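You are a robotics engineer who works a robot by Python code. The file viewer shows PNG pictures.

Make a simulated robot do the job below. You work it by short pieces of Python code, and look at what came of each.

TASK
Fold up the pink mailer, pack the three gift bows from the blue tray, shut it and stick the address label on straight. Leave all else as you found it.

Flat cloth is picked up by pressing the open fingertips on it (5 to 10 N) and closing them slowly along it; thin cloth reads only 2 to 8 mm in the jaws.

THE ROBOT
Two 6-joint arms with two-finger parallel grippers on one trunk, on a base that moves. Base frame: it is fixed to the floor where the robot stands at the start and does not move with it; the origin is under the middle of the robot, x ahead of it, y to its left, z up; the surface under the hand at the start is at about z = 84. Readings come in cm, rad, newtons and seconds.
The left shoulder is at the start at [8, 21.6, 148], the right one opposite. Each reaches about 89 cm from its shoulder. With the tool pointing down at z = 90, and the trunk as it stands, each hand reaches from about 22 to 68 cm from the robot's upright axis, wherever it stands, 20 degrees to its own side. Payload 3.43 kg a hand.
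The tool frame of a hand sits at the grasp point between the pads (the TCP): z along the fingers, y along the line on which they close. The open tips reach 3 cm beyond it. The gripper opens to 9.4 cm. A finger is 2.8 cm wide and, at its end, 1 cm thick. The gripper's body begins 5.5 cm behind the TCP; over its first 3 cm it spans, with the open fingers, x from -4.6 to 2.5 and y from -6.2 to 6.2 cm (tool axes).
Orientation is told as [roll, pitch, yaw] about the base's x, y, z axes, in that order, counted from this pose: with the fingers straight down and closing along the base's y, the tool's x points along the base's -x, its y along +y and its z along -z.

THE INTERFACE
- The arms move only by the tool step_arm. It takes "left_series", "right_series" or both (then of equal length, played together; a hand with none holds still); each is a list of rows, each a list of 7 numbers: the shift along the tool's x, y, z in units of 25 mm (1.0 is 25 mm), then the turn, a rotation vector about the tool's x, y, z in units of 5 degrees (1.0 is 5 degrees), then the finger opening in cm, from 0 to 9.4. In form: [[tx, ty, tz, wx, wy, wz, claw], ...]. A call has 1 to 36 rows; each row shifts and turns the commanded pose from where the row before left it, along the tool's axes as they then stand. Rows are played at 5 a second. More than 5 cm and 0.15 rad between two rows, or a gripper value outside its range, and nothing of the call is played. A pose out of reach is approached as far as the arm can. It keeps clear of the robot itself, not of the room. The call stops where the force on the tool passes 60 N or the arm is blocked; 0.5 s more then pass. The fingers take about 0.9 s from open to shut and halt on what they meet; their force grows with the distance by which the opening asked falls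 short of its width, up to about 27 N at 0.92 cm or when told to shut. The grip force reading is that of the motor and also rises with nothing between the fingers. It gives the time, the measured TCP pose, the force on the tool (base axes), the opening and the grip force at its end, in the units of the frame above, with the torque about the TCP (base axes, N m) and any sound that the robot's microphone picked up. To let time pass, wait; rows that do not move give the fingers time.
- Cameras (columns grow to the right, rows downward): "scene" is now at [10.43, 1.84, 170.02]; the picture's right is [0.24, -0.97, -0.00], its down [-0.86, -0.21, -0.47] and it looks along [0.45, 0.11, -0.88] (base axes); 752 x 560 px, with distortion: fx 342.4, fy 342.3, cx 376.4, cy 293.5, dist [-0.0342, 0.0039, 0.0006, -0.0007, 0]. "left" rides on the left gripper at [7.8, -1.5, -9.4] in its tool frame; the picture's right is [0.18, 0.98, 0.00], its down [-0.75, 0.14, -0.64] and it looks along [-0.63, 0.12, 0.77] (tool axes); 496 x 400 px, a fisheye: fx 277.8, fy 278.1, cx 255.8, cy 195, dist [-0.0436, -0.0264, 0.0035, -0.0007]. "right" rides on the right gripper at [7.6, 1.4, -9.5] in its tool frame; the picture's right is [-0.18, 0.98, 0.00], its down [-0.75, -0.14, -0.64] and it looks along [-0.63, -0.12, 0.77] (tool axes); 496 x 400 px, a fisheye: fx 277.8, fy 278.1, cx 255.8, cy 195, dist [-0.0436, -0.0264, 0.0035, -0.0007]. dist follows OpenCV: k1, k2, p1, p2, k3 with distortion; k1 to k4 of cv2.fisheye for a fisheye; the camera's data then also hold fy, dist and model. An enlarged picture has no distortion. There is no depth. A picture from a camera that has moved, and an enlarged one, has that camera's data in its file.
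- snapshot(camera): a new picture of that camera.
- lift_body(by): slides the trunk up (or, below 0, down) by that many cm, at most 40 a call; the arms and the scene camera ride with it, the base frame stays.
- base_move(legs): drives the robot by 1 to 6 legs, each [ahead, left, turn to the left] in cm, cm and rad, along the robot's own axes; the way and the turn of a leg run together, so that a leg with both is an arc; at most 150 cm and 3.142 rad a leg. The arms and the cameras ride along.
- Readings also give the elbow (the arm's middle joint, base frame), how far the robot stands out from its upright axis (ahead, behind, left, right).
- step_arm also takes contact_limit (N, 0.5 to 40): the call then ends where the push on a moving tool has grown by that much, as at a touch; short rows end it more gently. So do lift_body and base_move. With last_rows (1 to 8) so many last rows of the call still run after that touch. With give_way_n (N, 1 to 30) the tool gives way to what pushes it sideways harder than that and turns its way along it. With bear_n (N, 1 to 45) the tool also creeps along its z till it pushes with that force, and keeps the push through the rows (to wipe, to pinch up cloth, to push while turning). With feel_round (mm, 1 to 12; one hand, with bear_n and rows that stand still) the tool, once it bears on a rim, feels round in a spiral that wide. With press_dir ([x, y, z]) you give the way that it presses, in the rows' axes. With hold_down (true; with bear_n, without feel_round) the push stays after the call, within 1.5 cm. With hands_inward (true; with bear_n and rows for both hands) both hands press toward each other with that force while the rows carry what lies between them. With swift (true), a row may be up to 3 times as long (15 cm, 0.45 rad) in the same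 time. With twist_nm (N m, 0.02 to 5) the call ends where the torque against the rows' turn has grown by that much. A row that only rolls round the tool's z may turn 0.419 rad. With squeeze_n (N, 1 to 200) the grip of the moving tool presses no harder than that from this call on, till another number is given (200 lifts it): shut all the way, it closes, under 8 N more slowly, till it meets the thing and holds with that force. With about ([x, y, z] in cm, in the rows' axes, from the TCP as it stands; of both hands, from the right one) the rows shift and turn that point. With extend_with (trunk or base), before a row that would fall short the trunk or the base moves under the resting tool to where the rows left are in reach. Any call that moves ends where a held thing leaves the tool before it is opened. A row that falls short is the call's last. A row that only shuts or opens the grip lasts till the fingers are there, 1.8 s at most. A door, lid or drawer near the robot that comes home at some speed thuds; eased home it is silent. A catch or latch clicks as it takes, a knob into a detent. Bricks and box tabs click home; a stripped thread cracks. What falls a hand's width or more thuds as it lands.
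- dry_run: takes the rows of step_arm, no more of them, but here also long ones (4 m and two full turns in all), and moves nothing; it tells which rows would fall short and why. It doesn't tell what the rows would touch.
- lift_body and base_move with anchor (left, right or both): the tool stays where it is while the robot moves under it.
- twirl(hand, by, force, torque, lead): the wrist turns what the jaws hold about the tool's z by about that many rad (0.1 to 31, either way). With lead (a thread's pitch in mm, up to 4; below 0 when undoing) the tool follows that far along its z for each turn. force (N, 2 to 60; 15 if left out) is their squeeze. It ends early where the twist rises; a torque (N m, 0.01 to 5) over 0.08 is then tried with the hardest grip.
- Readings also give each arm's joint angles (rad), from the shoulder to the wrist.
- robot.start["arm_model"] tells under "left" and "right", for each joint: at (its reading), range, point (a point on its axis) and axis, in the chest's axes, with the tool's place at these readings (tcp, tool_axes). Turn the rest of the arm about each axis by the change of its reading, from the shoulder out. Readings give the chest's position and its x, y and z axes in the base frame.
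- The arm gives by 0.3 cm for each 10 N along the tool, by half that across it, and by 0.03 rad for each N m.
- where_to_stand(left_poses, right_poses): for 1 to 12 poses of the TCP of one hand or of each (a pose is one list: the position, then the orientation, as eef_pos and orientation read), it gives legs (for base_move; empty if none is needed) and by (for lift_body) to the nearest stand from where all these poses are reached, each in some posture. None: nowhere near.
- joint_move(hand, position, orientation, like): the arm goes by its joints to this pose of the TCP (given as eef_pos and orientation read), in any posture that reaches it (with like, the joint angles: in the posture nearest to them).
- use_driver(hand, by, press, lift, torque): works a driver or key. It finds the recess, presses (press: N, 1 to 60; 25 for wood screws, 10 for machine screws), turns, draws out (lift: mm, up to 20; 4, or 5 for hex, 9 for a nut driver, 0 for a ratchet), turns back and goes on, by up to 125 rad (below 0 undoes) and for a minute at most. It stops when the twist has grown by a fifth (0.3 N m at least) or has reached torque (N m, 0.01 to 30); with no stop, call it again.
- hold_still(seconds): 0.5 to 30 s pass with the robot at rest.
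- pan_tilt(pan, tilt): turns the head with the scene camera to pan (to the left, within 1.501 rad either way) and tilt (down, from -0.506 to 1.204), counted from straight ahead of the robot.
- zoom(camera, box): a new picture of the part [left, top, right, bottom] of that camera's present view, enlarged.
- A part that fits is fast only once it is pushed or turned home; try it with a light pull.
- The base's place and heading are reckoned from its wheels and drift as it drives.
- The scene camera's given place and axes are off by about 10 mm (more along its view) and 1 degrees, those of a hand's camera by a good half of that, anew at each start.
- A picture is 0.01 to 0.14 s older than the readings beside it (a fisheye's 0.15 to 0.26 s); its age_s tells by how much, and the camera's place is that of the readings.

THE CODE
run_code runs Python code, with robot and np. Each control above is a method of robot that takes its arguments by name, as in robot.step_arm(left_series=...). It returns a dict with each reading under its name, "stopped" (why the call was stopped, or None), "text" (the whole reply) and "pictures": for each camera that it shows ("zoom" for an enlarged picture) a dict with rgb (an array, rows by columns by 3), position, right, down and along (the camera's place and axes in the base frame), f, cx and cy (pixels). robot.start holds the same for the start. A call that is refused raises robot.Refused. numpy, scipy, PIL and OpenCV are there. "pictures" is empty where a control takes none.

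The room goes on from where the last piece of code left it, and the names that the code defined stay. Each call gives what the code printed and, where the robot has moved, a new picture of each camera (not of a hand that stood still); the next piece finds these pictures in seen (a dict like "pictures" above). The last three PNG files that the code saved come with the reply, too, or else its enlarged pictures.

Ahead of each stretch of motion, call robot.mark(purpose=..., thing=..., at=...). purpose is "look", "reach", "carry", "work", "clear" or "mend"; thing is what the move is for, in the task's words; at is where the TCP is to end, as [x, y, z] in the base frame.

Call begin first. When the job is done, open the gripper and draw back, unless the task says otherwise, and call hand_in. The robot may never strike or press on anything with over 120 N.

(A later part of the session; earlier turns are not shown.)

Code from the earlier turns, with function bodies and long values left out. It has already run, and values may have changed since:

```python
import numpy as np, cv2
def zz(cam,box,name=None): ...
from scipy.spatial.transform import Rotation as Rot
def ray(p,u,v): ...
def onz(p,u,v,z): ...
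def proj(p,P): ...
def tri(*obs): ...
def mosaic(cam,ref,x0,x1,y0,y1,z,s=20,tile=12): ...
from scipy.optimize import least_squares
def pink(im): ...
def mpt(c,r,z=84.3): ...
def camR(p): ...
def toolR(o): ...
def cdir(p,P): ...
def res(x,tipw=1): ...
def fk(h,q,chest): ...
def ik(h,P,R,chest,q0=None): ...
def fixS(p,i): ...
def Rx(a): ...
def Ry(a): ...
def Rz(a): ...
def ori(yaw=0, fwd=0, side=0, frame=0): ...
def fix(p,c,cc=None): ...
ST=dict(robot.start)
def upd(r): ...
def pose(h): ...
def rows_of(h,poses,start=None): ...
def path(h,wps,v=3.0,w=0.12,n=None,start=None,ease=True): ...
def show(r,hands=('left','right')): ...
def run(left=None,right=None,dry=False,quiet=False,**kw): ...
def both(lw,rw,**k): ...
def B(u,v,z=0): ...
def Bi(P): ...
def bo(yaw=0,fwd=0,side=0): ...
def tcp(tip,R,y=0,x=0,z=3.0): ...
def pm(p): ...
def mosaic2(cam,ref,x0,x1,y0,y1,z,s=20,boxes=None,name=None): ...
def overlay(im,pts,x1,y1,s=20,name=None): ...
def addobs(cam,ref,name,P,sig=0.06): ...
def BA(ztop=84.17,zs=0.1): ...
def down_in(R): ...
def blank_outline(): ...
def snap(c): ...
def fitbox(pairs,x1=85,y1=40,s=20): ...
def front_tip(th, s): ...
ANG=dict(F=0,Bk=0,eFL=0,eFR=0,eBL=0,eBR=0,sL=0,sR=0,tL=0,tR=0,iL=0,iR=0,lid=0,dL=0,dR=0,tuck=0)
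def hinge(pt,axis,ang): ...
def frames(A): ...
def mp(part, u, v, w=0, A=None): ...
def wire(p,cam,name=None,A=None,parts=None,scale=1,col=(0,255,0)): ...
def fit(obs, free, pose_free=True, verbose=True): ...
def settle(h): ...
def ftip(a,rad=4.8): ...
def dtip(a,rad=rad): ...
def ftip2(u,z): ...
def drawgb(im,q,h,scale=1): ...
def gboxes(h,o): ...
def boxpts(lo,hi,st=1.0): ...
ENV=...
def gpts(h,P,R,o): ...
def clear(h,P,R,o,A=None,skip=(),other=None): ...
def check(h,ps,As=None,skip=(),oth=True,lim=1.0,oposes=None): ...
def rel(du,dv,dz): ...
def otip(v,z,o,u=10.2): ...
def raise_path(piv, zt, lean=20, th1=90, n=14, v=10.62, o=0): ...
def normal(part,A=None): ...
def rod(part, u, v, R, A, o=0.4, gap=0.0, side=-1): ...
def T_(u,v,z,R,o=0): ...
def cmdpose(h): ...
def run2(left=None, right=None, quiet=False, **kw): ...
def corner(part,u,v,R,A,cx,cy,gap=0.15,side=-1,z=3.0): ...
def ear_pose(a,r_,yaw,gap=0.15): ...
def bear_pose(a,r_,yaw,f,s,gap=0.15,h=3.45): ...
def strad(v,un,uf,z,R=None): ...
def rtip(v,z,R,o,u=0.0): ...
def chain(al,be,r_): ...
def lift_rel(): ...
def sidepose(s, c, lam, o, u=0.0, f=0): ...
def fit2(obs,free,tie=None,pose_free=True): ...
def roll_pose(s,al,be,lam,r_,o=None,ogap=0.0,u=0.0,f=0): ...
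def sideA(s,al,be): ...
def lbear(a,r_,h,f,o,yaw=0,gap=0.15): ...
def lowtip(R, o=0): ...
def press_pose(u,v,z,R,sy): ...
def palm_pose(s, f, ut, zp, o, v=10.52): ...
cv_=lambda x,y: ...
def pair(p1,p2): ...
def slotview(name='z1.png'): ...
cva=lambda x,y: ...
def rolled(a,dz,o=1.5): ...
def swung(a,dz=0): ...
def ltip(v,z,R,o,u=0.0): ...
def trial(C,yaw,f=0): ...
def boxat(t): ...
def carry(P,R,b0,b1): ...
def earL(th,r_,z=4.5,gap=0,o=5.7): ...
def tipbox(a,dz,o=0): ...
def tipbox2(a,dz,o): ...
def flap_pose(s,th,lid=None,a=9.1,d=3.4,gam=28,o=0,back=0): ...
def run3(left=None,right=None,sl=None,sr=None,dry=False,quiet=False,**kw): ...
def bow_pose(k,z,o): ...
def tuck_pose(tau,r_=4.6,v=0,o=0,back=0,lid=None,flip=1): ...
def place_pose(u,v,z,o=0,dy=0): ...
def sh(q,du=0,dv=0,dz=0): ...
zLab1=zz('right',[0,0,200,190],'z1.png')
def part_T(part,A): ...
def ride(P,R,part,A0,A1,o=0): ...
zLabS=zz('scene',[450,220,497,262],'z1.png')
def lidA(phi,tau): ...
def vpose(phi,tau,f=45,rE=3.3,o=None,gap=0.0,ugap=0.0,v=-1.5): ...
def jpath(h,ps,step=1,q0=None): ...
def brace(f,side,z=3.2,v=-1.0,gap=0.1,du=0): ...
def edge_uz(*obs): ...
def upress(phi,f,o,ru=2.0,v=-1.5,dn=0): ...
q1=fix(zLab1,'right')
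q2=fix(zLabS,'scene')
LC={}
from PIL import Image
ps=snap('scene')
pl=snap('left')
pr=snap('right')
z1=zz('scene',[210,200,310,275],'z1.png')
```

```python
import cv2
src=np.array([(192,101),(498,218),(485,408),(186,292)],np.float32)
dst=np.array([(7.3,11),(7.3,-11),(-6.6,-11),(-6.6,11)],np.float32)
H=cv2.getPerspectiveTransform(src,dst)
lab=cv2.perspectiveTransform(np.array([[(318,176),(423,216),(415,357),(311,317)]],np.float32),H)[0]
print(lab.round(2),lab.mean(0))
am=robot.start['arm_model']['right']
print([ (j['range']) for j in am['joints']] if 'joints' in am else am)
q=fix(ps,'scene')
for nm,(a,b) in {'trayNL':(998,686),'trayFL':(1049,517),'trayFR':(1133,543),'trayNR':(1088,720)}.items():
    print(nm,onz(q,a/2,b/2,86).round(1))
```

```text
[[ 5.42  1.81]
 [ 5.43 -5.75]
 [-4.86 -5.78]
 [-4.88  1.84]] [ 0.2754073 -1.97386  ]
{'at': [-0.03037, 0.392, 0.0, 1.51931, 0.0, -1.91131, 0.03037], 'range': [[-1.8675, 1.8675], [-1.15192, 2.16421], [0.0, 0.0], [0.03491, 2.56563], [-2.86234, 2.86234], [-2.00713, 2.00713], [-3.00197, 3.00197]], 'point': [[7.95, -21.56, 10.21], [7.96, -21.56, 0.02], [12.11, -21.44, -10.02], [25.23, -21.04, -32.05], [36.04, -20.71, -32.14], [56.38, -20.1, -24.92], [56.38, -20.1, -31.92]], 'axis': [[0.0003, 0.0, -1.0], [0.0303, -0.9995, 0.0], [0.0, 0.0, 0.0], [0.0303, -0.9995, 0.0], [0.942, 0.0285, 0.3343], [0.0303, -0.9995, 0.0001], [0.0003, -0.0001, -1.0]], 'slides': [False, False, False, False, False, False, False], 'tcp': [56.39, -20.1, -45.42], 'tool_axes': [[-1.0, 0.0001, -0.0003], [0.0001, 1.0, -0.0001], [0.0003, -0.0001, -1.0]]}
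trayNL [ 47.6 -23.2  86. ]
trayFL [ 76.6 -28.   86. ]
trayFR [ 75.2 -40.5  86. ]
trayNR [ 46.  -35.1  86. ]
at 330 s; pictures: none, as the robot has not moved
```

```python
RH=ori(90,90,0,0)   # fingers along +x, camera to the right, closing vertical
print(RH.round(2))
def hori(psi,phi,th): return Rz(psi)@Ry(th)@Rz(phi)@RH
print(hori(8.3,25,5).round(2))
def Lp(a,b,z=91.6,C=np.array([69.45,-12.27]),psi=8.3):
    p=Rz(psi)@np.array([a,b,0]); return np.array([C[0]+p[0],C[1]+p[1],z])
for ch in (147,142,137,132):
  for phi in (15,25,35):
    R=hori(8.3,phi,4); P=tcp(Lp(1.5,-1.0),R)
    q,e=ik('right',P,R,np.array([0,0,ch]),[-0.2,0.6,0,0.6,0.5,0.8,-1.5])
    R2=hori(10.7,phi,10); P2=tcp(B(-3.3,-3,7.6),R2)
    q2,e2=ik('right',P2,R2,np.array([0,0,ch]),q)
    print(ch,phi,q[[0,1,3,4,5,6]].round(2),round(e,1),'|',q2[[0,1,3,4,5,6]].round(2),round(e2,1))
  for (u,v) in((4.5,-2),(-4,-5)):
    for side in(0,-13,-20):
      R=bo(-90,0,side); P=tcp(B(u,v,6.3),R)
      q,e=ik('left',P,R,np.array([0,0,ch]),ST['left_joint angles']); print('   L',u,v,side,q[[0,1,3,4,5,6]].round(2),round(e,1))
```

```text
[[-0. -0.  1.]
 [-1.  0.  0.]
 [-0. -1. -0.]]
[[ 0.55 -0.09  0.83]
 [-0.84 -0.01  0.55]
 [-0.04 -1.   -0.08]]
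147 15 [ 0.02  0.46  0.42 -0.67  0.73 -1.05] 0.0 | [-0.28 -0.23  1.42 -0.69  0.27 -0.88] 0.0
147 25 [ 0.1   0.58  0.22 -0.9   0.9  -0.94] 0.8 | [-0.07  0.4   0.03 -0.64  1.33 -1.24] 7.9
147 35 [ 0.15  0.61  0.22 -1.14  0.98 -0.79] 2.3 | [ 0.05  0.45  0.03 -0.97  1.37 -1.07] 6.8
   L 4.5 -2 0 [-0.44  0.66  0.82  0.   -1.48 -0.94] 0.0
   L 4.5 -2 -13 [-0.36  0.54  1.01  0.2  -1.43 -1.04] 0.0
   L 4.5 -2 -20 [-0.32  0.49  1.06  0.31 -1.39 -1.1 ] 0.0
   L -4 -5 0 [-0.59  0.47  1.13  0.   -1.61 -0.8 ] 0.0
   L -4 -5 -13 [-0.51  0.36  1.29  0.17 -1.51 -0.88] 0.0
   L -4 -5 -20 [-0.46  0.31  1.35  0.28 -1.44 -0.93] 0.0
142 15 [ 0.02  0.27  0.93 -1.    0.51 -0.65] 0.0 | [-0.28 -0.29  1.64 -1.3   0.18 -0.26] 0.0
142 25 [ 0.1   0.36  0.79 -1.18  0.75 -0.53] 0.0 | [-0.12 -0.25  1.6  -1.5   0.5  -0.09] 0.0
142 35 [ 0.16  0.53  0.5  -1.25  0.99 -0.58] 0.0 | [ 0.   -0.18  1.53 -1.55  0.8  -0.07] 0.0
   L 4.5 -2 0 [-0.44  0.63  1.03  0.   -1.66 -0.94] 0.0
   L 4.5 -2 -13 [-0.36  0.53  1.19  0.19 -1.59 -1.01] 0.0
   L 4.5 -2 -20 [-0.32  0.48  1.24  0.3  -1.54 -1.05] 0.0
   L -4 -5 0 [-0.59  0.47  1.29  0.   -1.76 -0.8 ] 0.0
   L -4 -5 -13 [-0.51  0.37  1.44  0.17 -1.66 -0.85] 0.0
   L -4 -5 -20 [-0.46  0.31  1.49  0.28 -1.59 -0.89] 0.0
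137 15 [ 0.02  0.2   1.19 -1.36  0.44 -0.25] 0.0 | [-0.28 -0.32  1.83 -2.12  0.2   0.58] 0.0
137 25 [ 0.1   0.27  1.09 -1.42  0.69 -0.22] 0.0 | [-0.12 -0.28  1.79 -1.78  0.51  0.22] 0.0
137 35 [ 0.16  0.38  0.92 -1.44  0.93 -0.25] 0.0 | [ 0.   -0.22  1.72 -1.71  0.81  0.15] 0.0
   L 4.5 -2 0 [-0.44  0.64  1.17  0.   -1.81 -0.94] 0.0
   L 4.5 -2 -13 [-0.36  0.54  1.32  0.2  -1.74 -0.98] 0.0
   L 4.5 -2 -20 [-0.32  0.5   1.37  0.31 -1.68 -1.01] 0.0
   L -4 -5 0 [-0.59  0.5   1.41  0.   -1.91 -0.8 ] 0.0
   L -4 -5 -13 [-0.51  0.39  1.56  0.18 -1.8  -0.82] 0.0
   L -4 -5 -20 [-0.46  0.34  1.61  0.28 -1.73 -0.85] 0.0
132 15 [ 0.02  0.17  1.4  -1.73  0.43  0.16] 0.0 | [-0.28 -0.34  1.99 -2.55  0.31  1.02] 0.0
132 25 [ 0.1   0.24  1.31 -1.64  0.68  0.06] 0.0 | [-0.12 -0.3   1.96 -2.02  0.56  0.51] 0.0
132 35 [ 0.16  0.33  1.17 -1.59  0.92 -0.01] 0.0 | [ 0.   -0.23  1.89 -1.85  0.84  0.36] 0.0
   L 4.5 -2 0 [-0.44  0.67  1.27  0.   -1.94 -0.94] 0.0
   L 4.5 -2 -13 [-0.36  0.58  1.42  0.2  -1.87 -0.95] 0.0
   L 4.5 -2 -20 [-0.32  0.53  1.47  0.31 -1.82 -0.96] 0.0
   L -4 -5 0 [-0.59  0.53  1.51  0.   -2.01 -0.8 ] 0.8
   L -4 -5 -13 [-0.51  0.44  1.65  0.19 -1.94 -0.8 ] 0.0
   L -4 -5 -20 [-0.46  0.39  1.71  0.29 -1.87 -0.81] 0.0
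at 330 s; pictures: none, as the robot has not moved
```

```python
ANG.update({'lid':96.0,'Bk':86.0,'tuck':92})
zB=zz('scene',[370,255,480,337],'zB.png')
w1=wire(zB,'scene','w1.png',parts=['lid','F','tL','tR'])
w2=wire(pr,'right','w2.png',parts=['lid','F','tL','tR'],scale=2)
print([Bi(mp('lid',u,v)).round(2) for u in(13,25.98) for v in(-9.7,9.7)])
```

```text
[array([ 7.14, -9.7 ,  6.28]), array([7.14, 9.7 , 6.28]), array([-5.83, -9.7 ,  5.83]), array([-5.83,  9.7 ,  5.83])]
at 330 s; pictures: zB.png, w1.png, w2.png
```

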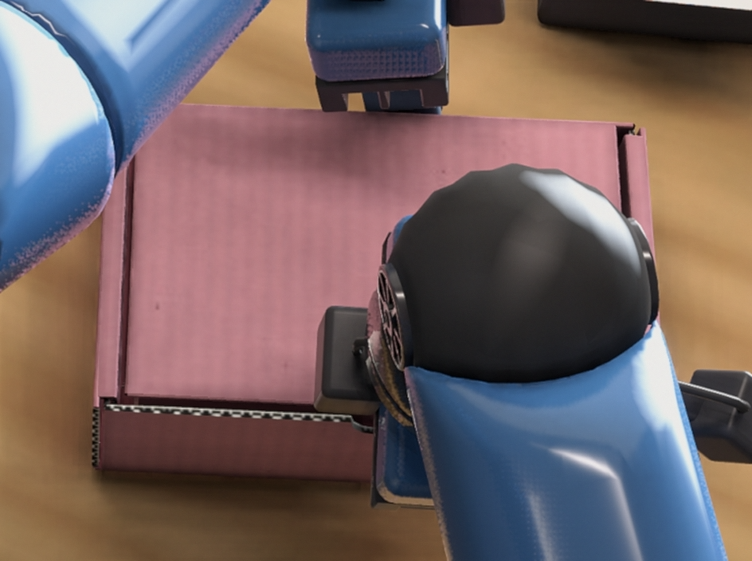

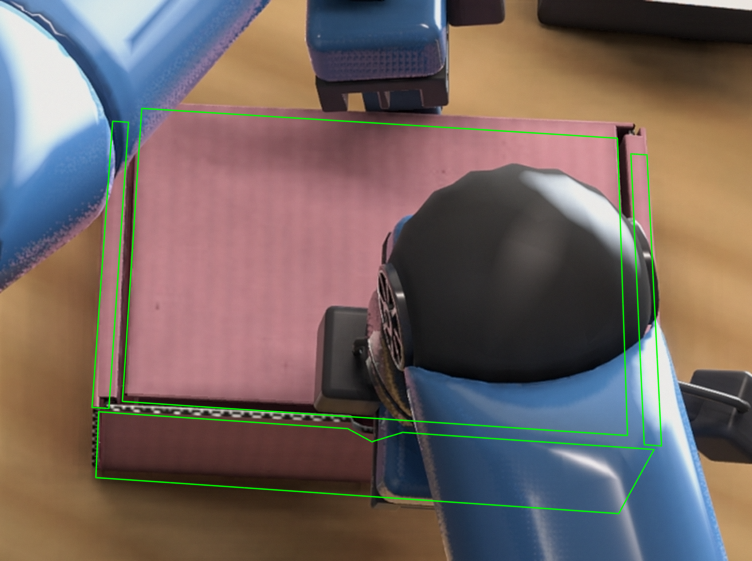

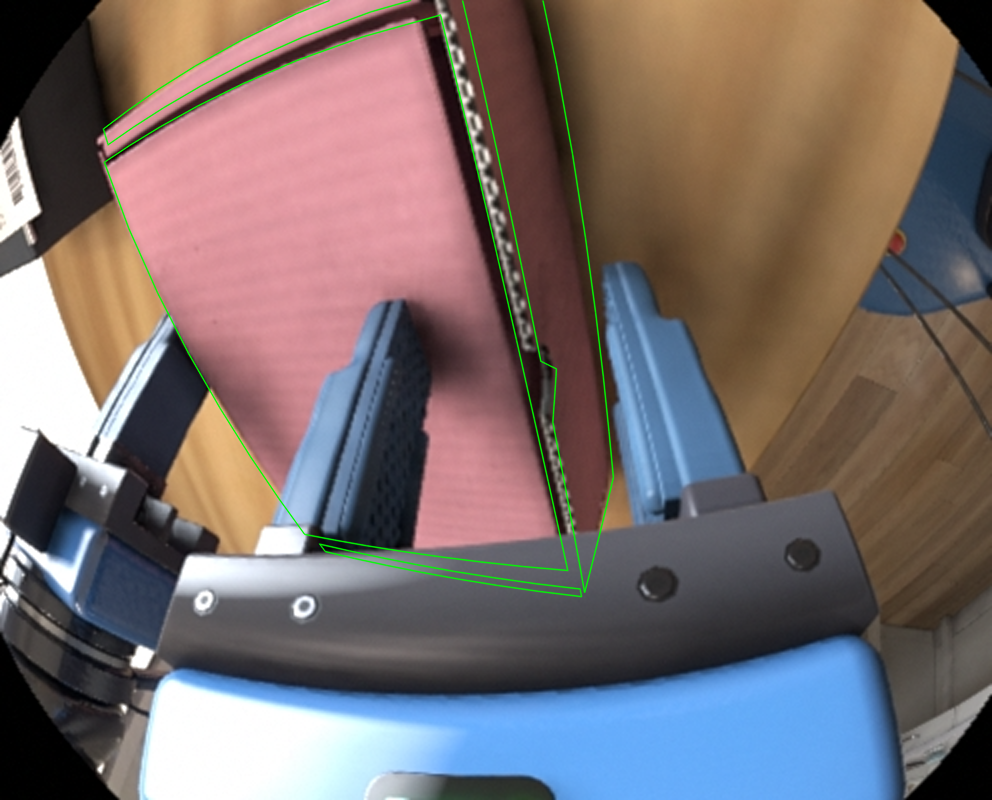

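```python
settle('left'); settle('right')
print(pose('right')[0],pose('left')[0])
# rebuild dispenser model in the label frame
def boxgrid(a0,a1,b0,b1,z0,z1,st=0.8):
    g=boxpts(np.array([a0,b0,z0],float),np.array([a1,b1,z1],float)); return np.array([Lp(a,b,z) for a,b,z in g])
ENV['disp']=np.concatenate([boxgrid(3.3,14,-5.6,5.6,84,91.6),boxgrid(2.4,3.3,-5,5,91.2,91.55)])
tr=np.array([[47.6,-23.2],[76.6,-28],[75.2,-40.5],[46,-35.1]])
ENV['tray']=np.array([[*p_,86.2] for a,b in zip(tr,np.roll(tr,-1,0)) for p_ in np.linspace(a,b,30)])
DZ=5.5
Rg=hori(8.3,25,4); tipg=Lp(1.3,0,91.55); Pg=tcp(tipg,Rg)
Ppre=Pg-Rg[:,2]*4.5
Pr,Rr=pose('right'); Pl,Rl=pose('left')
Rm=ori(90,40,0,2)
wR=[(Pr+[-0.2,-0.3,3.0],Rr,4.5),(np.array([52.5,-12.0,101.5]),Rm,2.6)]
pR=path('right',wR,v=3.5,w=0.11)
RL=bo(-90,0,0)
wL=[(sh((Pl,Rl,0),0.6,0,3.6)[0],Rl,0),(tcp(B(5.4,-2,13.0),RL),RL,0)]
pL=path('left',wL,n=len(pR))
print(len(pR))
check('right',pR,oposes=pL); check('left',pL,oposes=pR)
qm=jpath('right',pR,3); jpath('left',pL,3)
ch=np.array(ST['chest position'])
qe,e=ik('right',Ppre+[0,0,DZ],Rg,ch,[0.1,0.36,0,0.79,-1.18,0.75,-0.53]); print(qe.round(2),e)
pj=[]
for s in np.linspace(0,1,13):
    p_,r_,_=fk('right',qm+(qe-qm)*s,ch); pj.append((p_,r_,2.6)); print(round(s,2),p_.round(1),r_[:,2].round(2))
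check('right',pj,oposes=[pL[-1]],lim=3)
run(left=pL,right=pR,dry=True);
```

```text
[48.059 -4.107 92.57 ] [63.071 -0.608 91.003]
8
checked 8
0 [(0.32, 'fin-', 'Bk'), (0.32, 'fin-', 'lid')]
checked 8
0 [-0.44  0.08  1.67 -0.07 -1.49 -1.31] 0.0
3 [-0.43  0.    1.89 -0.14 -1.48 -1.29] 0.0
6 [-0.3  -0.06  1.96 -0.17 -1.25 -1.31] 0.0
7 [-0.28 -0.06  1.96 -0.17 -1.21 -1.32] 0.0
0 [-0.31  0.75  0.57  0.22 -1.21 -1.15] 0.0
3 [-0.33  0.71  0.8   0.16 -1.42 -1.08] 0.0
6 [-0.42  0.66  1.01  0.01 -1.66 -0.96] 0.0
7 [-0.43  0.66  1.03  0.   -1.69 -0.95] 0.0
[ 0.15  0.2   0.    1.05 -1.32  0.76 -0.37] 5.6037274359254355e-14
0.0 [ 52.5 -12.  101.5] [ 0.64  0.02 -0.77]
0.08 [ 55.8 -14.3 101.7] [ 0.74 -0.05 -0.68]
0.17 [ 58.6 -16.5 102.2] [ 0.81 -0.11 -0.57]
0.25 [ 61.1 -18.2 102.8] [ 0.87 -0.14 -0.46]
0.33 [ 63.1 -19.6 103.4] [ 0.92 -0.15 -0.36]
0.42 [ 64.7 -20.5 103.9] [ 0.96 -0.13 -0.25]
0.5 [ 66.  -20.8 104.1] [ 0.98 -0.09 -0.16]
0.58 [ 66.8 -20.7 104. ] [ 1.   -0.02 -0.09]
0.67 [ 67.3 -20.2 103.5] [ 1.    0.08 -0.04]
0.75 [ 67.4 -19.4 102.6] [ 0.98  0.18 -0.02]
0.83 [ 67.  -18.4 101.2] [ 0.95  0.3  -0.02]
0.92 [ 66.  -17.3  99.5] [ 0.9   0.43 -0.03]
1.0 [ 64.5 -16.2  97.5] [ 0.83  0.55 -0.06]
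checked 13
every row is in reach
at 330 s; pictures: scene
```

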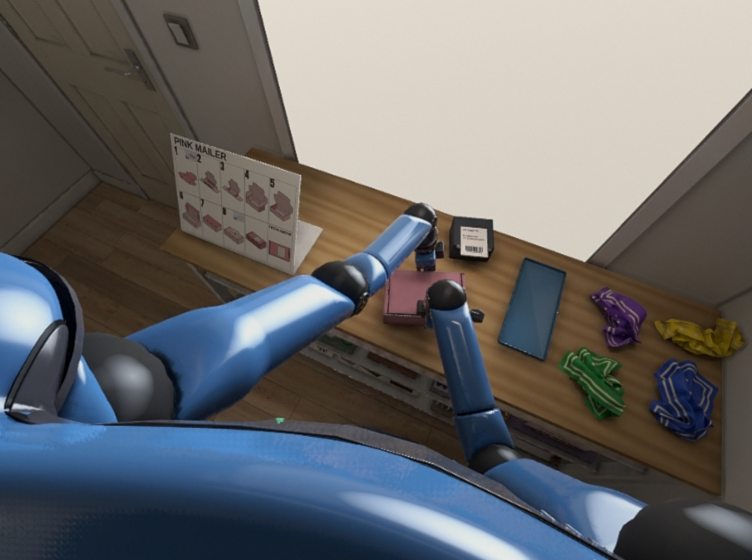

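```python
pR=path('right',wR,n=10); pL=path('left',wL,n=10)
robot.mark(purpose='clear',thing='pink mailer',at=[float(a) for a in pR[-1][0]])
r=run(left=pL,right=pR)
settle('left'); settle('right')
zB=zz('scene',[370,255,480,337],'zB.png')
print(ST['right_joint angles'])
```

```text
stopped: None | clock 332.9 | chest z 147.03
left [59.72, -2.18, 99.87] [ -0.1  -0.1 -79.4] F [-0.7, -0.4, -0.1] T [0.01, -0.03, -0.02] w 0.0 g 21.0
right [52.64, -11.96, 101.39] [-40.   0.  92.] F [-0.1, 0.3, -0.1] T [0.0, -0.06, 0.01] w 2.55 g 0.2
  > left joints allow a turn about the tool's z of: [1.92, -3.84]
  > right joints allow a turn about the tool's z of: [4.189, -1.571]
  > stops so far: 1, the hardest at 72 N
[-0.281, -0.063, 0.0, 1.955, -0.169, -1.211, -1.321]
at 333 s; pictures: scene, right, left, zB.png
```

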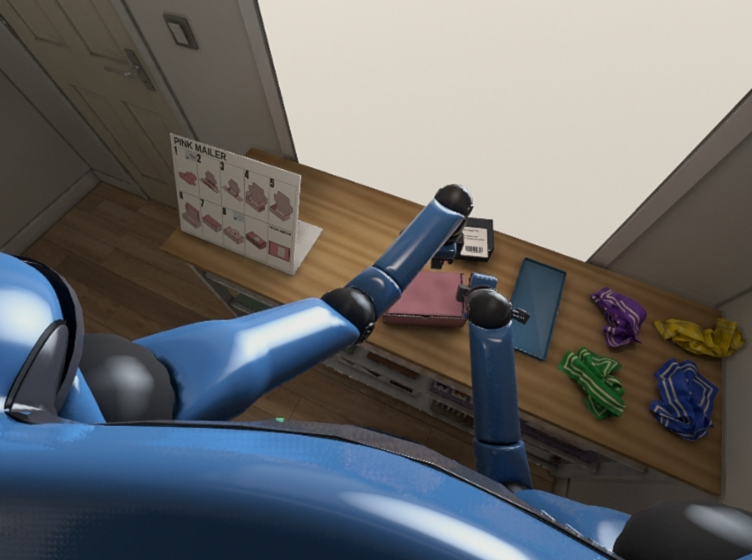

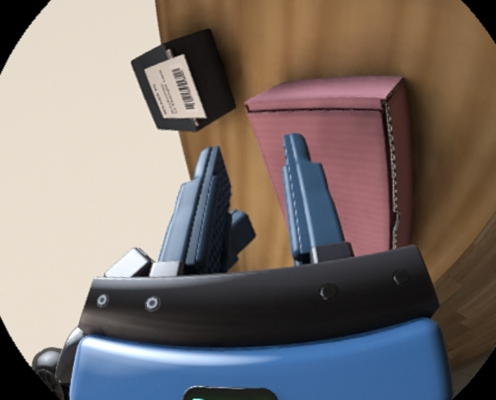

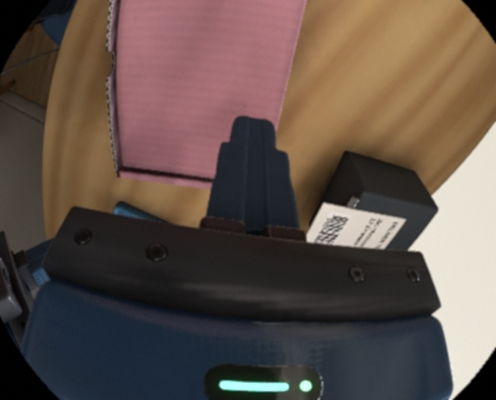

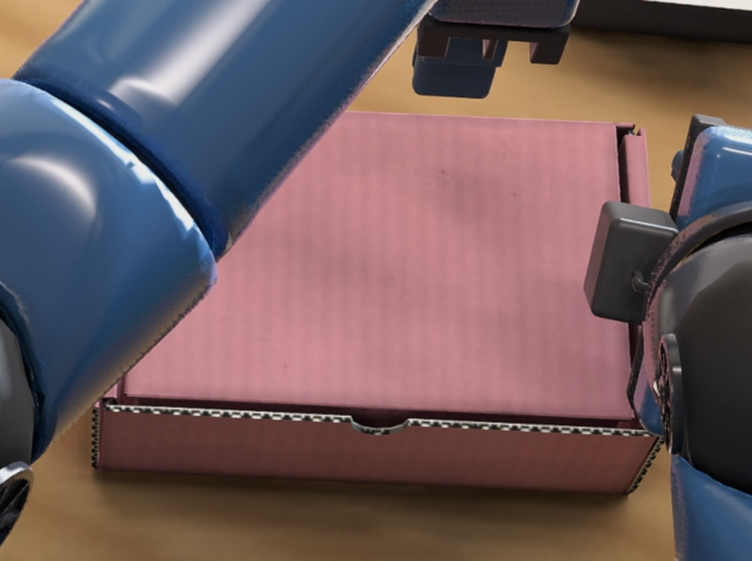

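```python
zR=zz('right',[135,45,215,135],'zR.png')
zL=zz('left',[295,175,415,265],'zL.png')
zS=zz('scene',[440,210,510,265],'zS.png')
print(zR['rgb'].shape,zL['rgb'].shape,zS['rgb'].shape)
for p,c in((zR,'right'),(zL,'left'),(zS,'scene')):
    print(c,{k:proj(fix(p,c),v[None])[0].round(0) for k,v in LC.items()})
```

```text
(496, 496, 3) (496, 496, 3) (561, 752, 3)
right {'TL': array([230., 412.]), 'TR': array([106., 156.]), 'BR': array([293.,  98.]), 'BL': array([420., 417.])}
left {'TL': array([439., 241.]), 'TR': array([295., 399.]), 'BR': array([  4., 352.]), 'BL': array([100., 172.])}
scene {'TL': array([231., 171.]), 'TR': array([492., 197.]), 'BR': array([502., 483.]), 'BL': array([228., 456.])}
at 333 s; pictures: zR.png, zL.png, zS.png
```

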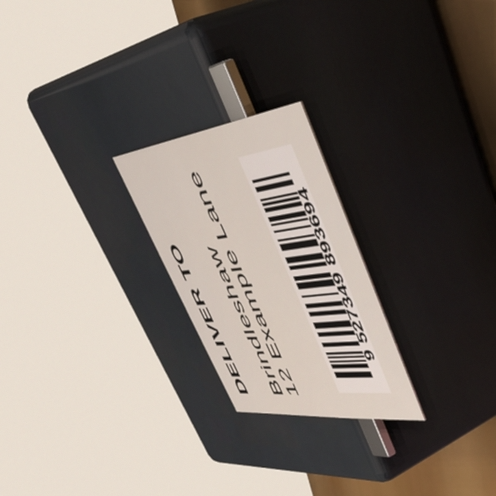

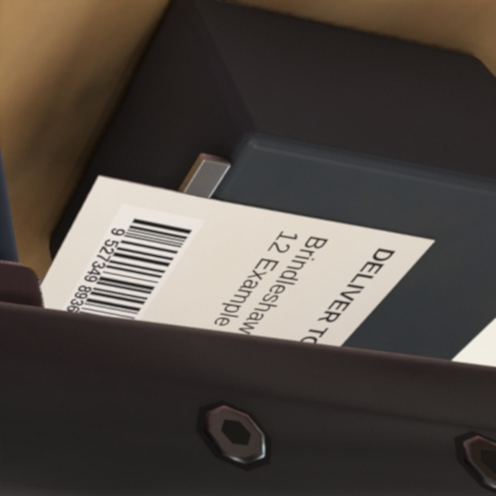

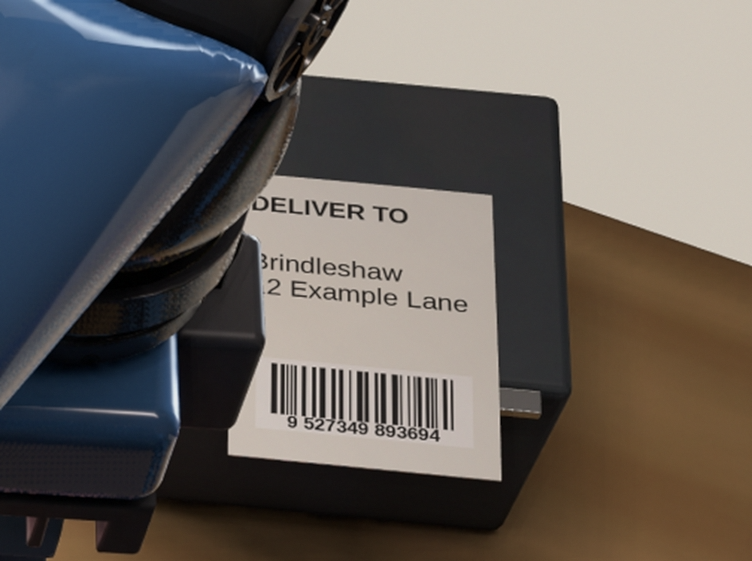

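```python
LW,LL=7.6,10.15
LK={'BL':(0,LW/2),'BR':(0,-LW/2),'TL':(LL,LW/2),'TR':(LL,-LW/2)}
def fitlab(obs,x0,free=(0,1,2,3)):
    x0=np.array(x0,float); free=list(free)
    def pts(x):
        R=Rz(x[3])@Ry(x[4])@Rx(x[5]); return {k:x[:3]+R@np.array([a,b,0]) for k,(a,b) in LK.items()}
    def f(z):
        x=x0.copy(); x[free]=z; Pn=pts(x); r=[]
        for p,c,k,a,b in obs:
            o,d=ray(fix(p,c),a,b); w=Pn[k]-o; r+=list(w-d*(w@d))
        return np.array(r)
    s=least_squares(f,x0[free]); x=x0.copy(); x[free]=s.x
    print(x.round(2),'res',np.linalg.norm(s.fun.reshape(-1,3),axis=1).round(2)); return x,pts(x)
oR=[(zR,'right','TL',237,412),(zR,'right','TR',112.5,156.5),(zR,'right','BR',301.5,101.5),(zR,'right','BL',425,420)]
oL=[(zL,'left','TL',434.5,239.5),(zL,'left','BL',99,176)]
oS=[(zS,'scene','TR',492.5,194.5),(zS,'scene','BR',502,481),(zS,'scene','BL',228,455)]
x0=[69.45,-12.27,91.6,8.3,0,0]
xa,Pa=fitlab(oR+oL+oS,x0); fitlab(oR,x0); fitlab(oS,x0); fitlab(oR+oL+oS,x0,range(6));
for nm,(p,c,a,b) in {'barR':(zR,'right',233,58),'barL':(zR,'right',394,452),'barLl':(zL,'left',203,160),'barS':(zS,'scene',541,416)}.items():
    w=onz(fix(p,c),a,b,xa[2]-0.05); print(nm,(Rz(-xa[3])@(w-xa[:3])).round(2))
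```

```text
[ 69.37 -12.25  91.52   8.19   0.     0.  ] res [0.12 0.1  0.12 0.08 0.17 0.13 0.05 0.11 0.1 ]
[ 69.41 -12.17  91.4    8.29   0.     0.  ] res [0.02 0.02 0.03 0.03]
[ 69.75 -12.32  91.16   8.     0.     0.  ] res [0.02 0.03 0.02]
[ 69.36 -12.25  91.56   8.19   0.38   0.12] res [0.11 0.07 0.13 0.11 0.17 0.1  0.08 0.1  0.08]
barR [ 1.96 -4.89 -0.05]
barL [ 1.99  4.82 -0.05]
barLl [ 2.55  4.78 -0.05]
barS [ 2.51 -5.   -0.05]
at 333 s; pictures: none, as the robot has not moved
```

```python
LAB={'C':np.array([69.38,-12.22]),'psi':8.2,'z':91.48}
def Lp(a,b,z=None):
    p=Rz(LAB['psi'])@np.array([a,b,0]); return np.array([LAB['C'][0]+p[0],LAB['C'][1]+p[1],LAB['z'] if z is None else z])
Rg=hori(LAB['psi'],25,3); tipg=Lp(1.3,0); Pg=tcp(tipg,Rg); Ppre=Pg-Rg[:,2]*4.0
eul=lambda R: Rot.from_matrix(R@np.diag([-1,1,-1.])).as_euler('xyz')
ch=np.array(ST['chest position'])
qe,e=ik('right',Ppre+[0,0,DZ],Rg,ch,[0.1,0.36,0,0.79,-1.18,0.75,-0.53]); print(qe.round(2),np.rad2deg(eul(Rg)).round(1))
check('right',[(Ppre,Rg,2.6),(Pg,Rg,2.6)],lim=2)
robot.mark(purpose='reach',thing='address label',at=[float(a) for a in Ppre])
r=upd(robot.joint_move(hand='right',position=[float(a) for a in Ppre+[0,0,DZ]],orientation=[float(a) for a in eul(Rg)],like=[float(a) for a in qe])); show(r)
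print(r['right_joint angles'])
if r.get('stopped') is None and np.linalg.norm(np.array(r['right_eef_pos'])-Ppre-[0,0,DZ])<1:
    r=upd(robot.lift_body(by=-DZ,anchor='left')); show(r)
settle('left'); settle('right')
```

```text
[ 0.14  0.22  0.    1.01 -1.26  0.76 -0.43] [-87.3  -1.3 123.2]
0 [(1.26, 'body2', 'tray')]
1 [(1.25, 'tip+', 'disp'), (1.32, 'tip-', 'disp')]
checked 2
stopped: None | clock 336.2 | chest z 147.03
left [59.72, -2.19, 99.87] [ -0.1  -0.1 -79.4] F [-0.6, 0.2, -0.6] T [0.05, -0.01, 0.02] w 0.0 g 20.9
right [64.84, -15.88, 97.33] [-87.4  -1.  123.1] F [0.2, -0.6, 0.1] T [0.02, 0.0, 0.03] w 2.55 g 0.1
  > stops so far: 1, the hardest at 72 N
[0.136, 0.216, 0.0, 1.011, -1.257, 0.759, -0.442]
stopped: None | clock 337.7 | chest z 141.67
left [59.71, -2.28, 99.95] [ -0.1  -0.1 -79.4] F [-0.3, 0.7, 0.1] T [0.01, 0.01, 0.0] w 0.0 g 21.0
right [64.75, -15.88, 91.86] [-87.4  -1.  123. ] F [0.9, -0.4, 0.2] T [0.01, 0.0, 0.03] w 2.55 g 0.0
  > stops so far: 1, the hardest at 72 N
at 338 s; pictures: scene, right
```

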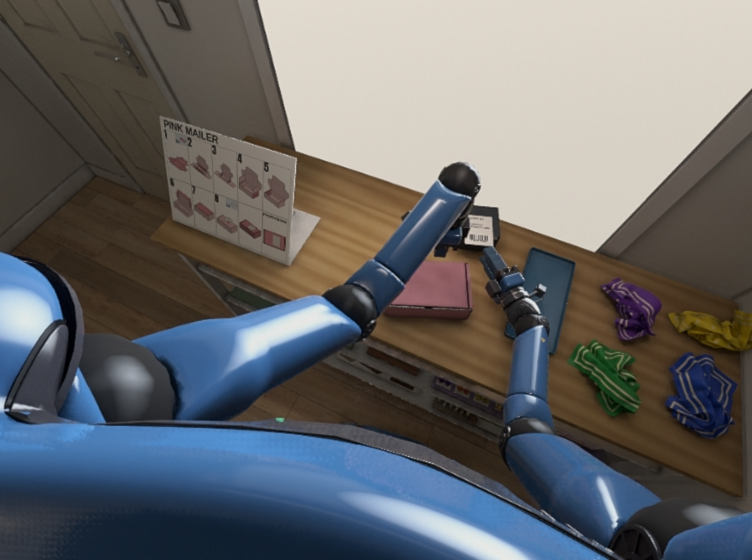

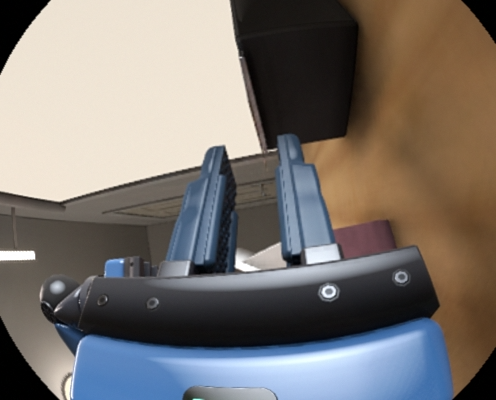

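```python
zR=zz('right',[195,30,325,190],'zR.png')
zS=zz('scene',[440,200,550,300],'zS.png')
q=fix(zR,'right')
for k,(a,b) in LK.items(): print(k,proj(q,Lp(a,b)[None])[0].round(0))
print(q['position'].round(2), pose('right')[0])
P,R=pose('right')
for x in(-1.35,1.35):
  for y in(-1.28,1.28): print(x,y,proj(q,(P+R@np.array([x,y,3.0]))[None])[0].round(0))
```

```text
BL [258. 455.]
BR [203. 263.]
TL [219. 208.]
TR [163. -27.]
[ 61.06 -27.58  90.38] [ 64.614 -16.098  91.686]
-1.35 -1.28 [186. 486.]
-1.35 1.28 [303. 469.]
1.35 -1.28 [154. 377.]
1.35 1.28 [286. 355.]
at 338 s; pictures: zR.png, zS.png
```

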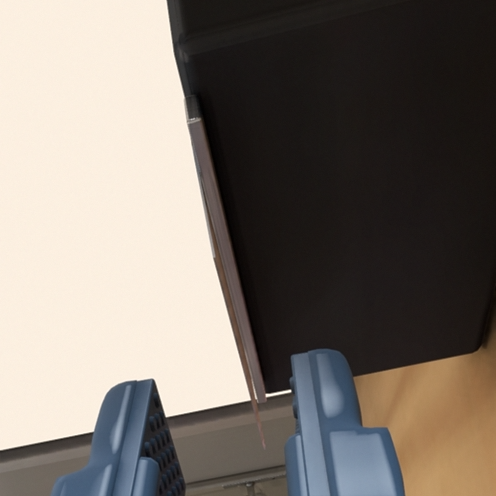

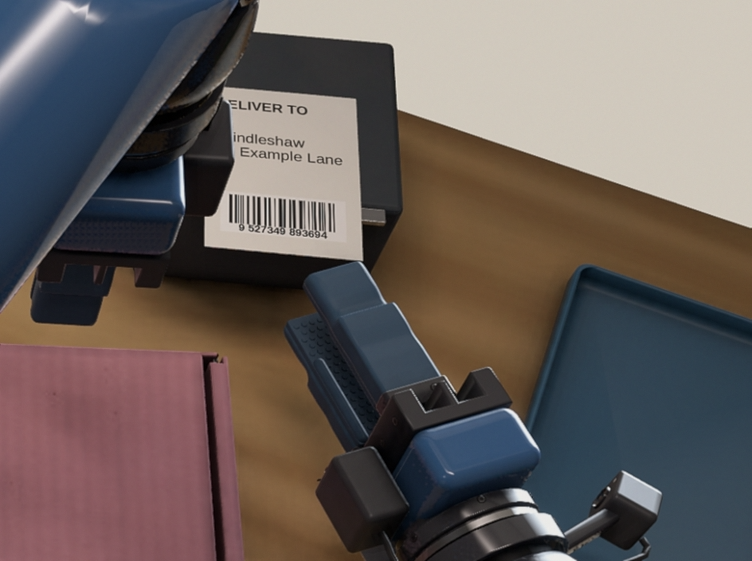

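```python
LAB['z']=91.3
Rg=hori(LAB['psi'],25,1.5); tipg=Lp(1.3,0,91.35); Pg=tcp(tipg,Rg)
p=path('right',[(Pg,Rg,1.3)],n=6)+[(Pg,Rg,0.0)]*2
check('right',p,lim=1.2)
jpath('right',p,3)
robot.mark(purpose='reach',thing='address label',at=[float(a) for a in Pg])
r=run(right=p)
settle('right'); print(pose('right')[0]-Pg)
zR=zz('right',[195,30,325,190],'zR.png')
zS=zz('scene',[440,200,550,300],'zS.png')
zL=zz('left',[275,155,435,285],'zL.png')
```

```text
0 [(1.09, 'body2', 'tray')]
1 [(1.09, 'body2', 'tray')]
4 [(1.04, 'tip-', 'disp'), (1.1, 'tip+', 'disp')]
5 [(0.74, 'tip-', 'disp'), (0.82, 'tip+', 'disp')]
6 [(0.61, 'tip-', 'disp'), (0.62, 'tip+', 'disp')]
7 [(0.61, 'tip-', 'disp'), (0.62, 'tip+', 'disp')]
checked 8
0 [ 0.14  0.23  0.98 -1.24  0.76 -0.46] 0.0
3 [ 0.09  0.32  0.84 -1.13  0.76 -0.58] 0.0
6 [ 0.08  0.36  0.76 -1.08  0.76 -0.64] 0.0
7 [ 0.08  0.36  0.76 -1.08  0.76 -0.64] 0.0
stopped: None | clock 340.2 | chest z 141.67
left [59.7, -2.26, 99.91] [  0.   -0.2 -79.3] F [-1.0, 0.0, -0.8] T [0.01, -0.03, 0.03] w 0.0 g 21.1
right [68.35, -13.39, 91.55] [-88.9  -0.6 123.6] F [-1.0, 0.3, 2.8] T [0.02, -0.1, -0.06] w 0.01 g 27.0
  > right joints allow a turn about the tool's z of: [3.491, -2.269]
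  > stops so far: 1, the hardest at 72 N
[0.04266166 0.08313917 0.03282688]
at 340 s; pictures: scene, right, zR.png, zS.png, zL.png
```

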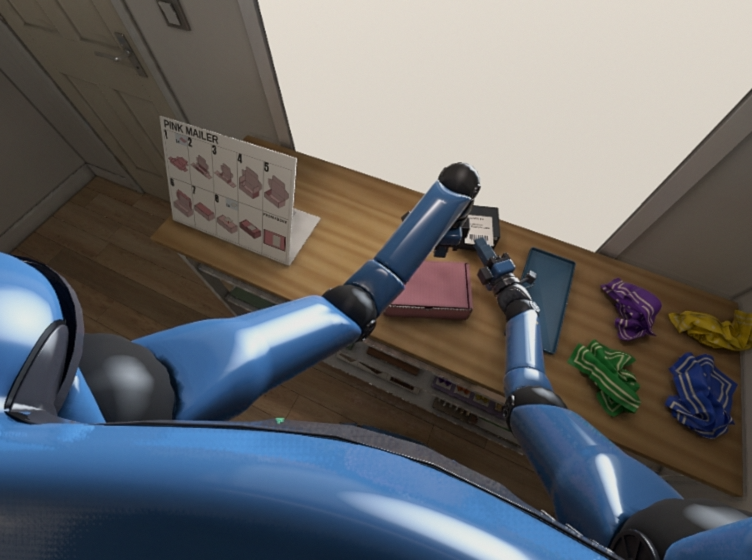

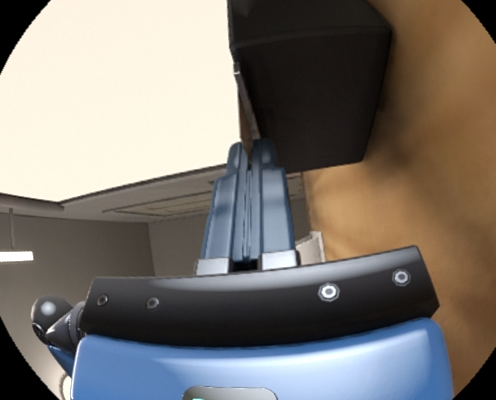

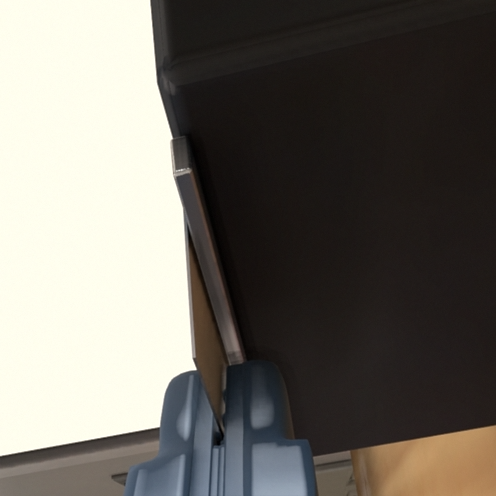

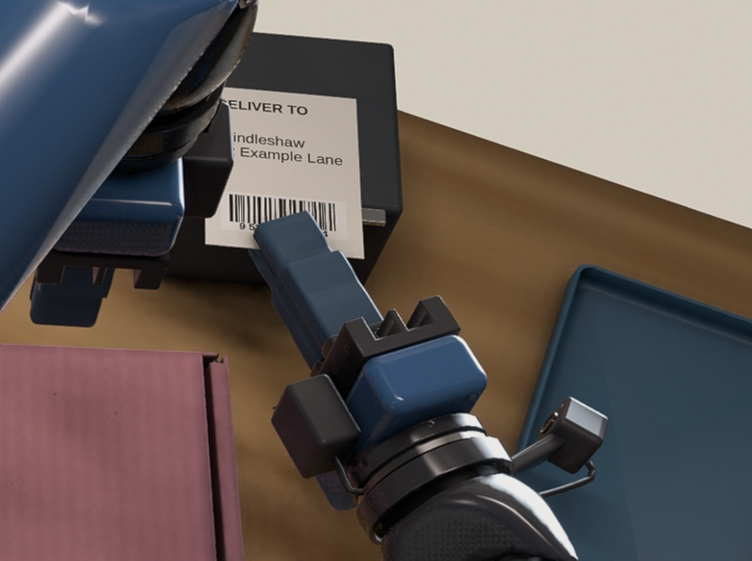

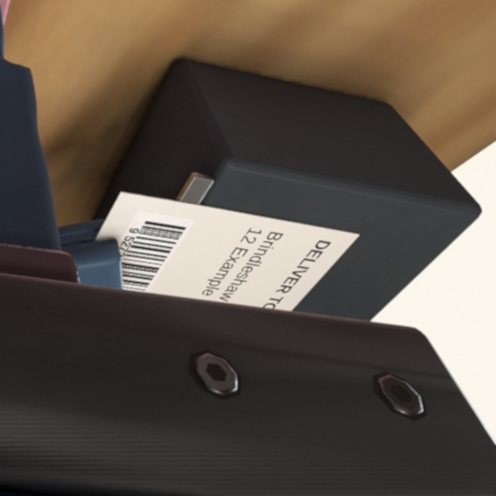

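```python
Pg0,Rg0=pose('right')
n0=Rg0.T@(Lp(0,0,91.4)-Pg0); n0[1]=0
ax=Rg0.T@(Rz(LAB['psi'])@np.array([1,0,0.])); ax[1]=0; ax/=np.linalg.norm(ax)
nz=np.array([0,-1,0.]); RLT=np.stack([ax,np.cross(nz,ax),nz],1)   # label axes in the tool
print(n0.round(2),RLT.round(3))
def labpose(Rl_,near): # tool pose for label axes Rl_ and near-edge middle
    R=Rl_@RLT.T; return near-R@n0,R
def labpts(P,R): return {k:P+R@(n0+RLT@np.array([a,b,0])) for k,(a,b) in LK.items()}
P1,R1=labpose(Rz(8.2)@Ry(1.5),Lp(-1.2,0,93.4))
p=path('right',[(P1,R1,0)],n=5)
robot.mark(purpose='work',thing='address label',at=[float(a) for a in P1])
r=run(right=p,contact_limit=10)
settle('right')
zR=zz('right',[175,10,345,190],'zR.png')
zS=zz('scene',[440,200,550,300],'zS.png')
zL=zz('left',[275,155,435,285],'zL.png')
```

```text
[-0.49  0.    1.74] [[ 0.43  -0.903  0.   ]
 [ 0.     0.    -1.   ]
 [ 0.903  0.43   0.   ]]
stopped: None | clock 341.7 | chest z 141.67
left [59.69, -2.28, 99.92] [  0.   -0.1 -79.4] F [0.0, -1.1, -0.3] T [-0.03, -0.02, 0.0] w 0.0 g 21.2
right [67.18, -13.55, 93.49] [-88.5  -0.8 123.4] F [0.3, 0.4, 0.4] T [0.02, 0.0, -0.01] w 0.01 g 26.7
  > right joints allow a turn about the tool's z of: [3.491, -2.443]
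  > stops so far: 1, the hardest at 72 N
at 342 s; pictures: scene, right, zR.png, zS.png, zL.png
```

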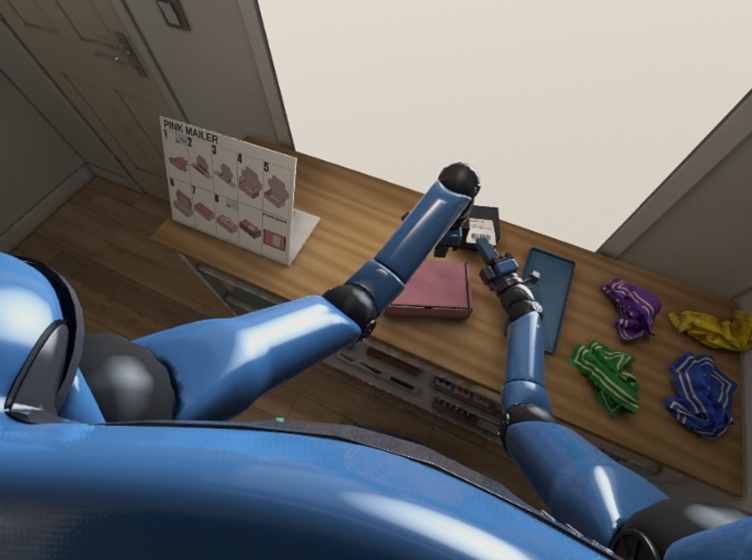

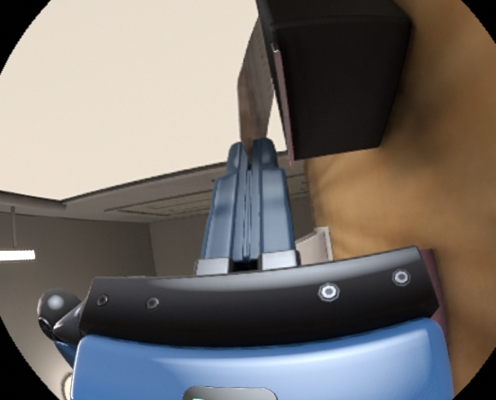

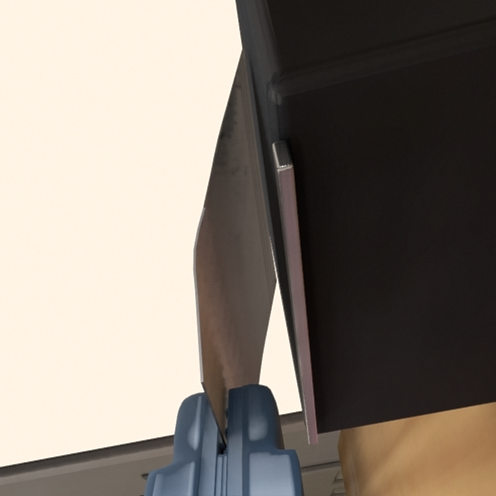

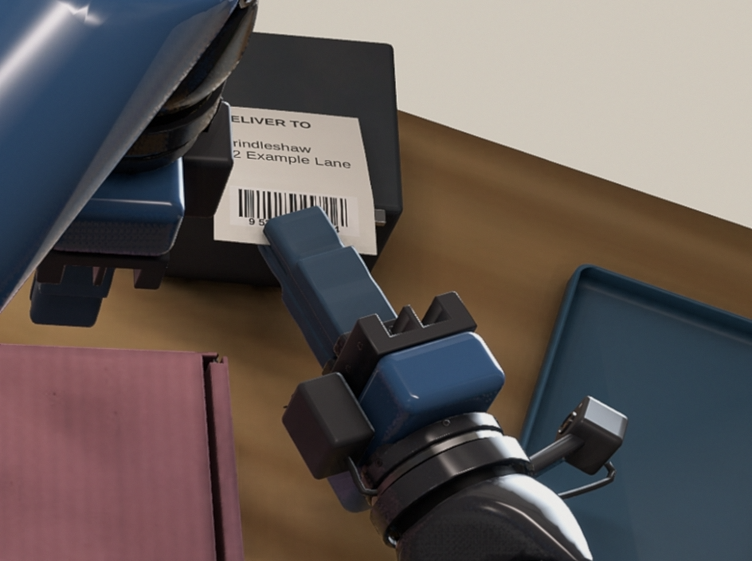

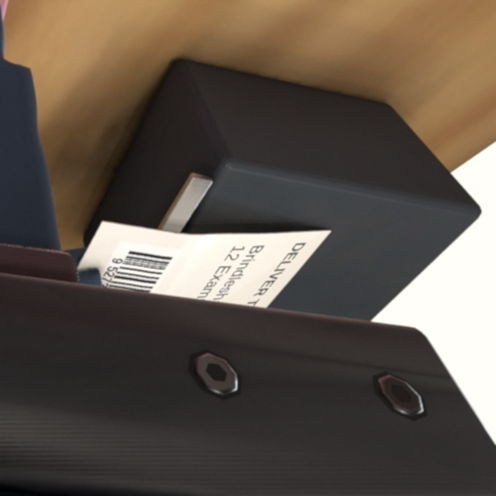

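```python
P1,R1=pose('right')
Pa_,Ra_=labpose(Rz(8.5)@Ry(1.5),Lp(-2.2,0,97.3))
Pb_,Rb_=labpose(Rz(10)@Ry(2),np.array([58.5,-12.2,99.0]))
p=path('right',[(Pa_,Ra_,0),(Pb_,Rb_,0)],v=2.2)
print(len(p)); check('right',p,lim=2.0); jpath('right',p,4)
robot.mark(purpose='carry',thing='address label',at=[float(a) for a in Pb_])
r=run(right=p)
settle('right')
zR=zz('right',[195,0,385,190],'zR.png')
zS=zz('scene',[400,215,530,320],'zS.png')
zL=zz('left',[195,110,435,285],'zL.png')
```

```text
9
checked 9
0 [ 0.08  0.27  0.99 -1.24  0.72 -0.44] 0.0
4 [ 0.1   0.13  1.33 -1.48  0.71 -0.13] 0.0
8 [ 0.12 -0.06  1.57 -1.55  0.74 -0.04] 0.0
stopped: None | clock 344.1 | chest z 141.67
left [59.72, -2.27, 99.9] [  0.   -0.1 -79.4] F [-1.0, 0.1, -0.7] T [0.02, 0.01, -0.04] w 0.0 g 21.2
right [57.66, -13.36, 99.11] [-88.   -1.1 124.9] F [-0.7, -0.2, 0.1] T [0.0, 0.01, 0.0] w 0.01 g 27.1
  > right joints allow a turn about the tool's z of: [2.967, -2.967]
  > stops so far: 1, the hardest at 72 N
at 344 s; pictures: scene, right, zR.png, zS.png, zL.png
```

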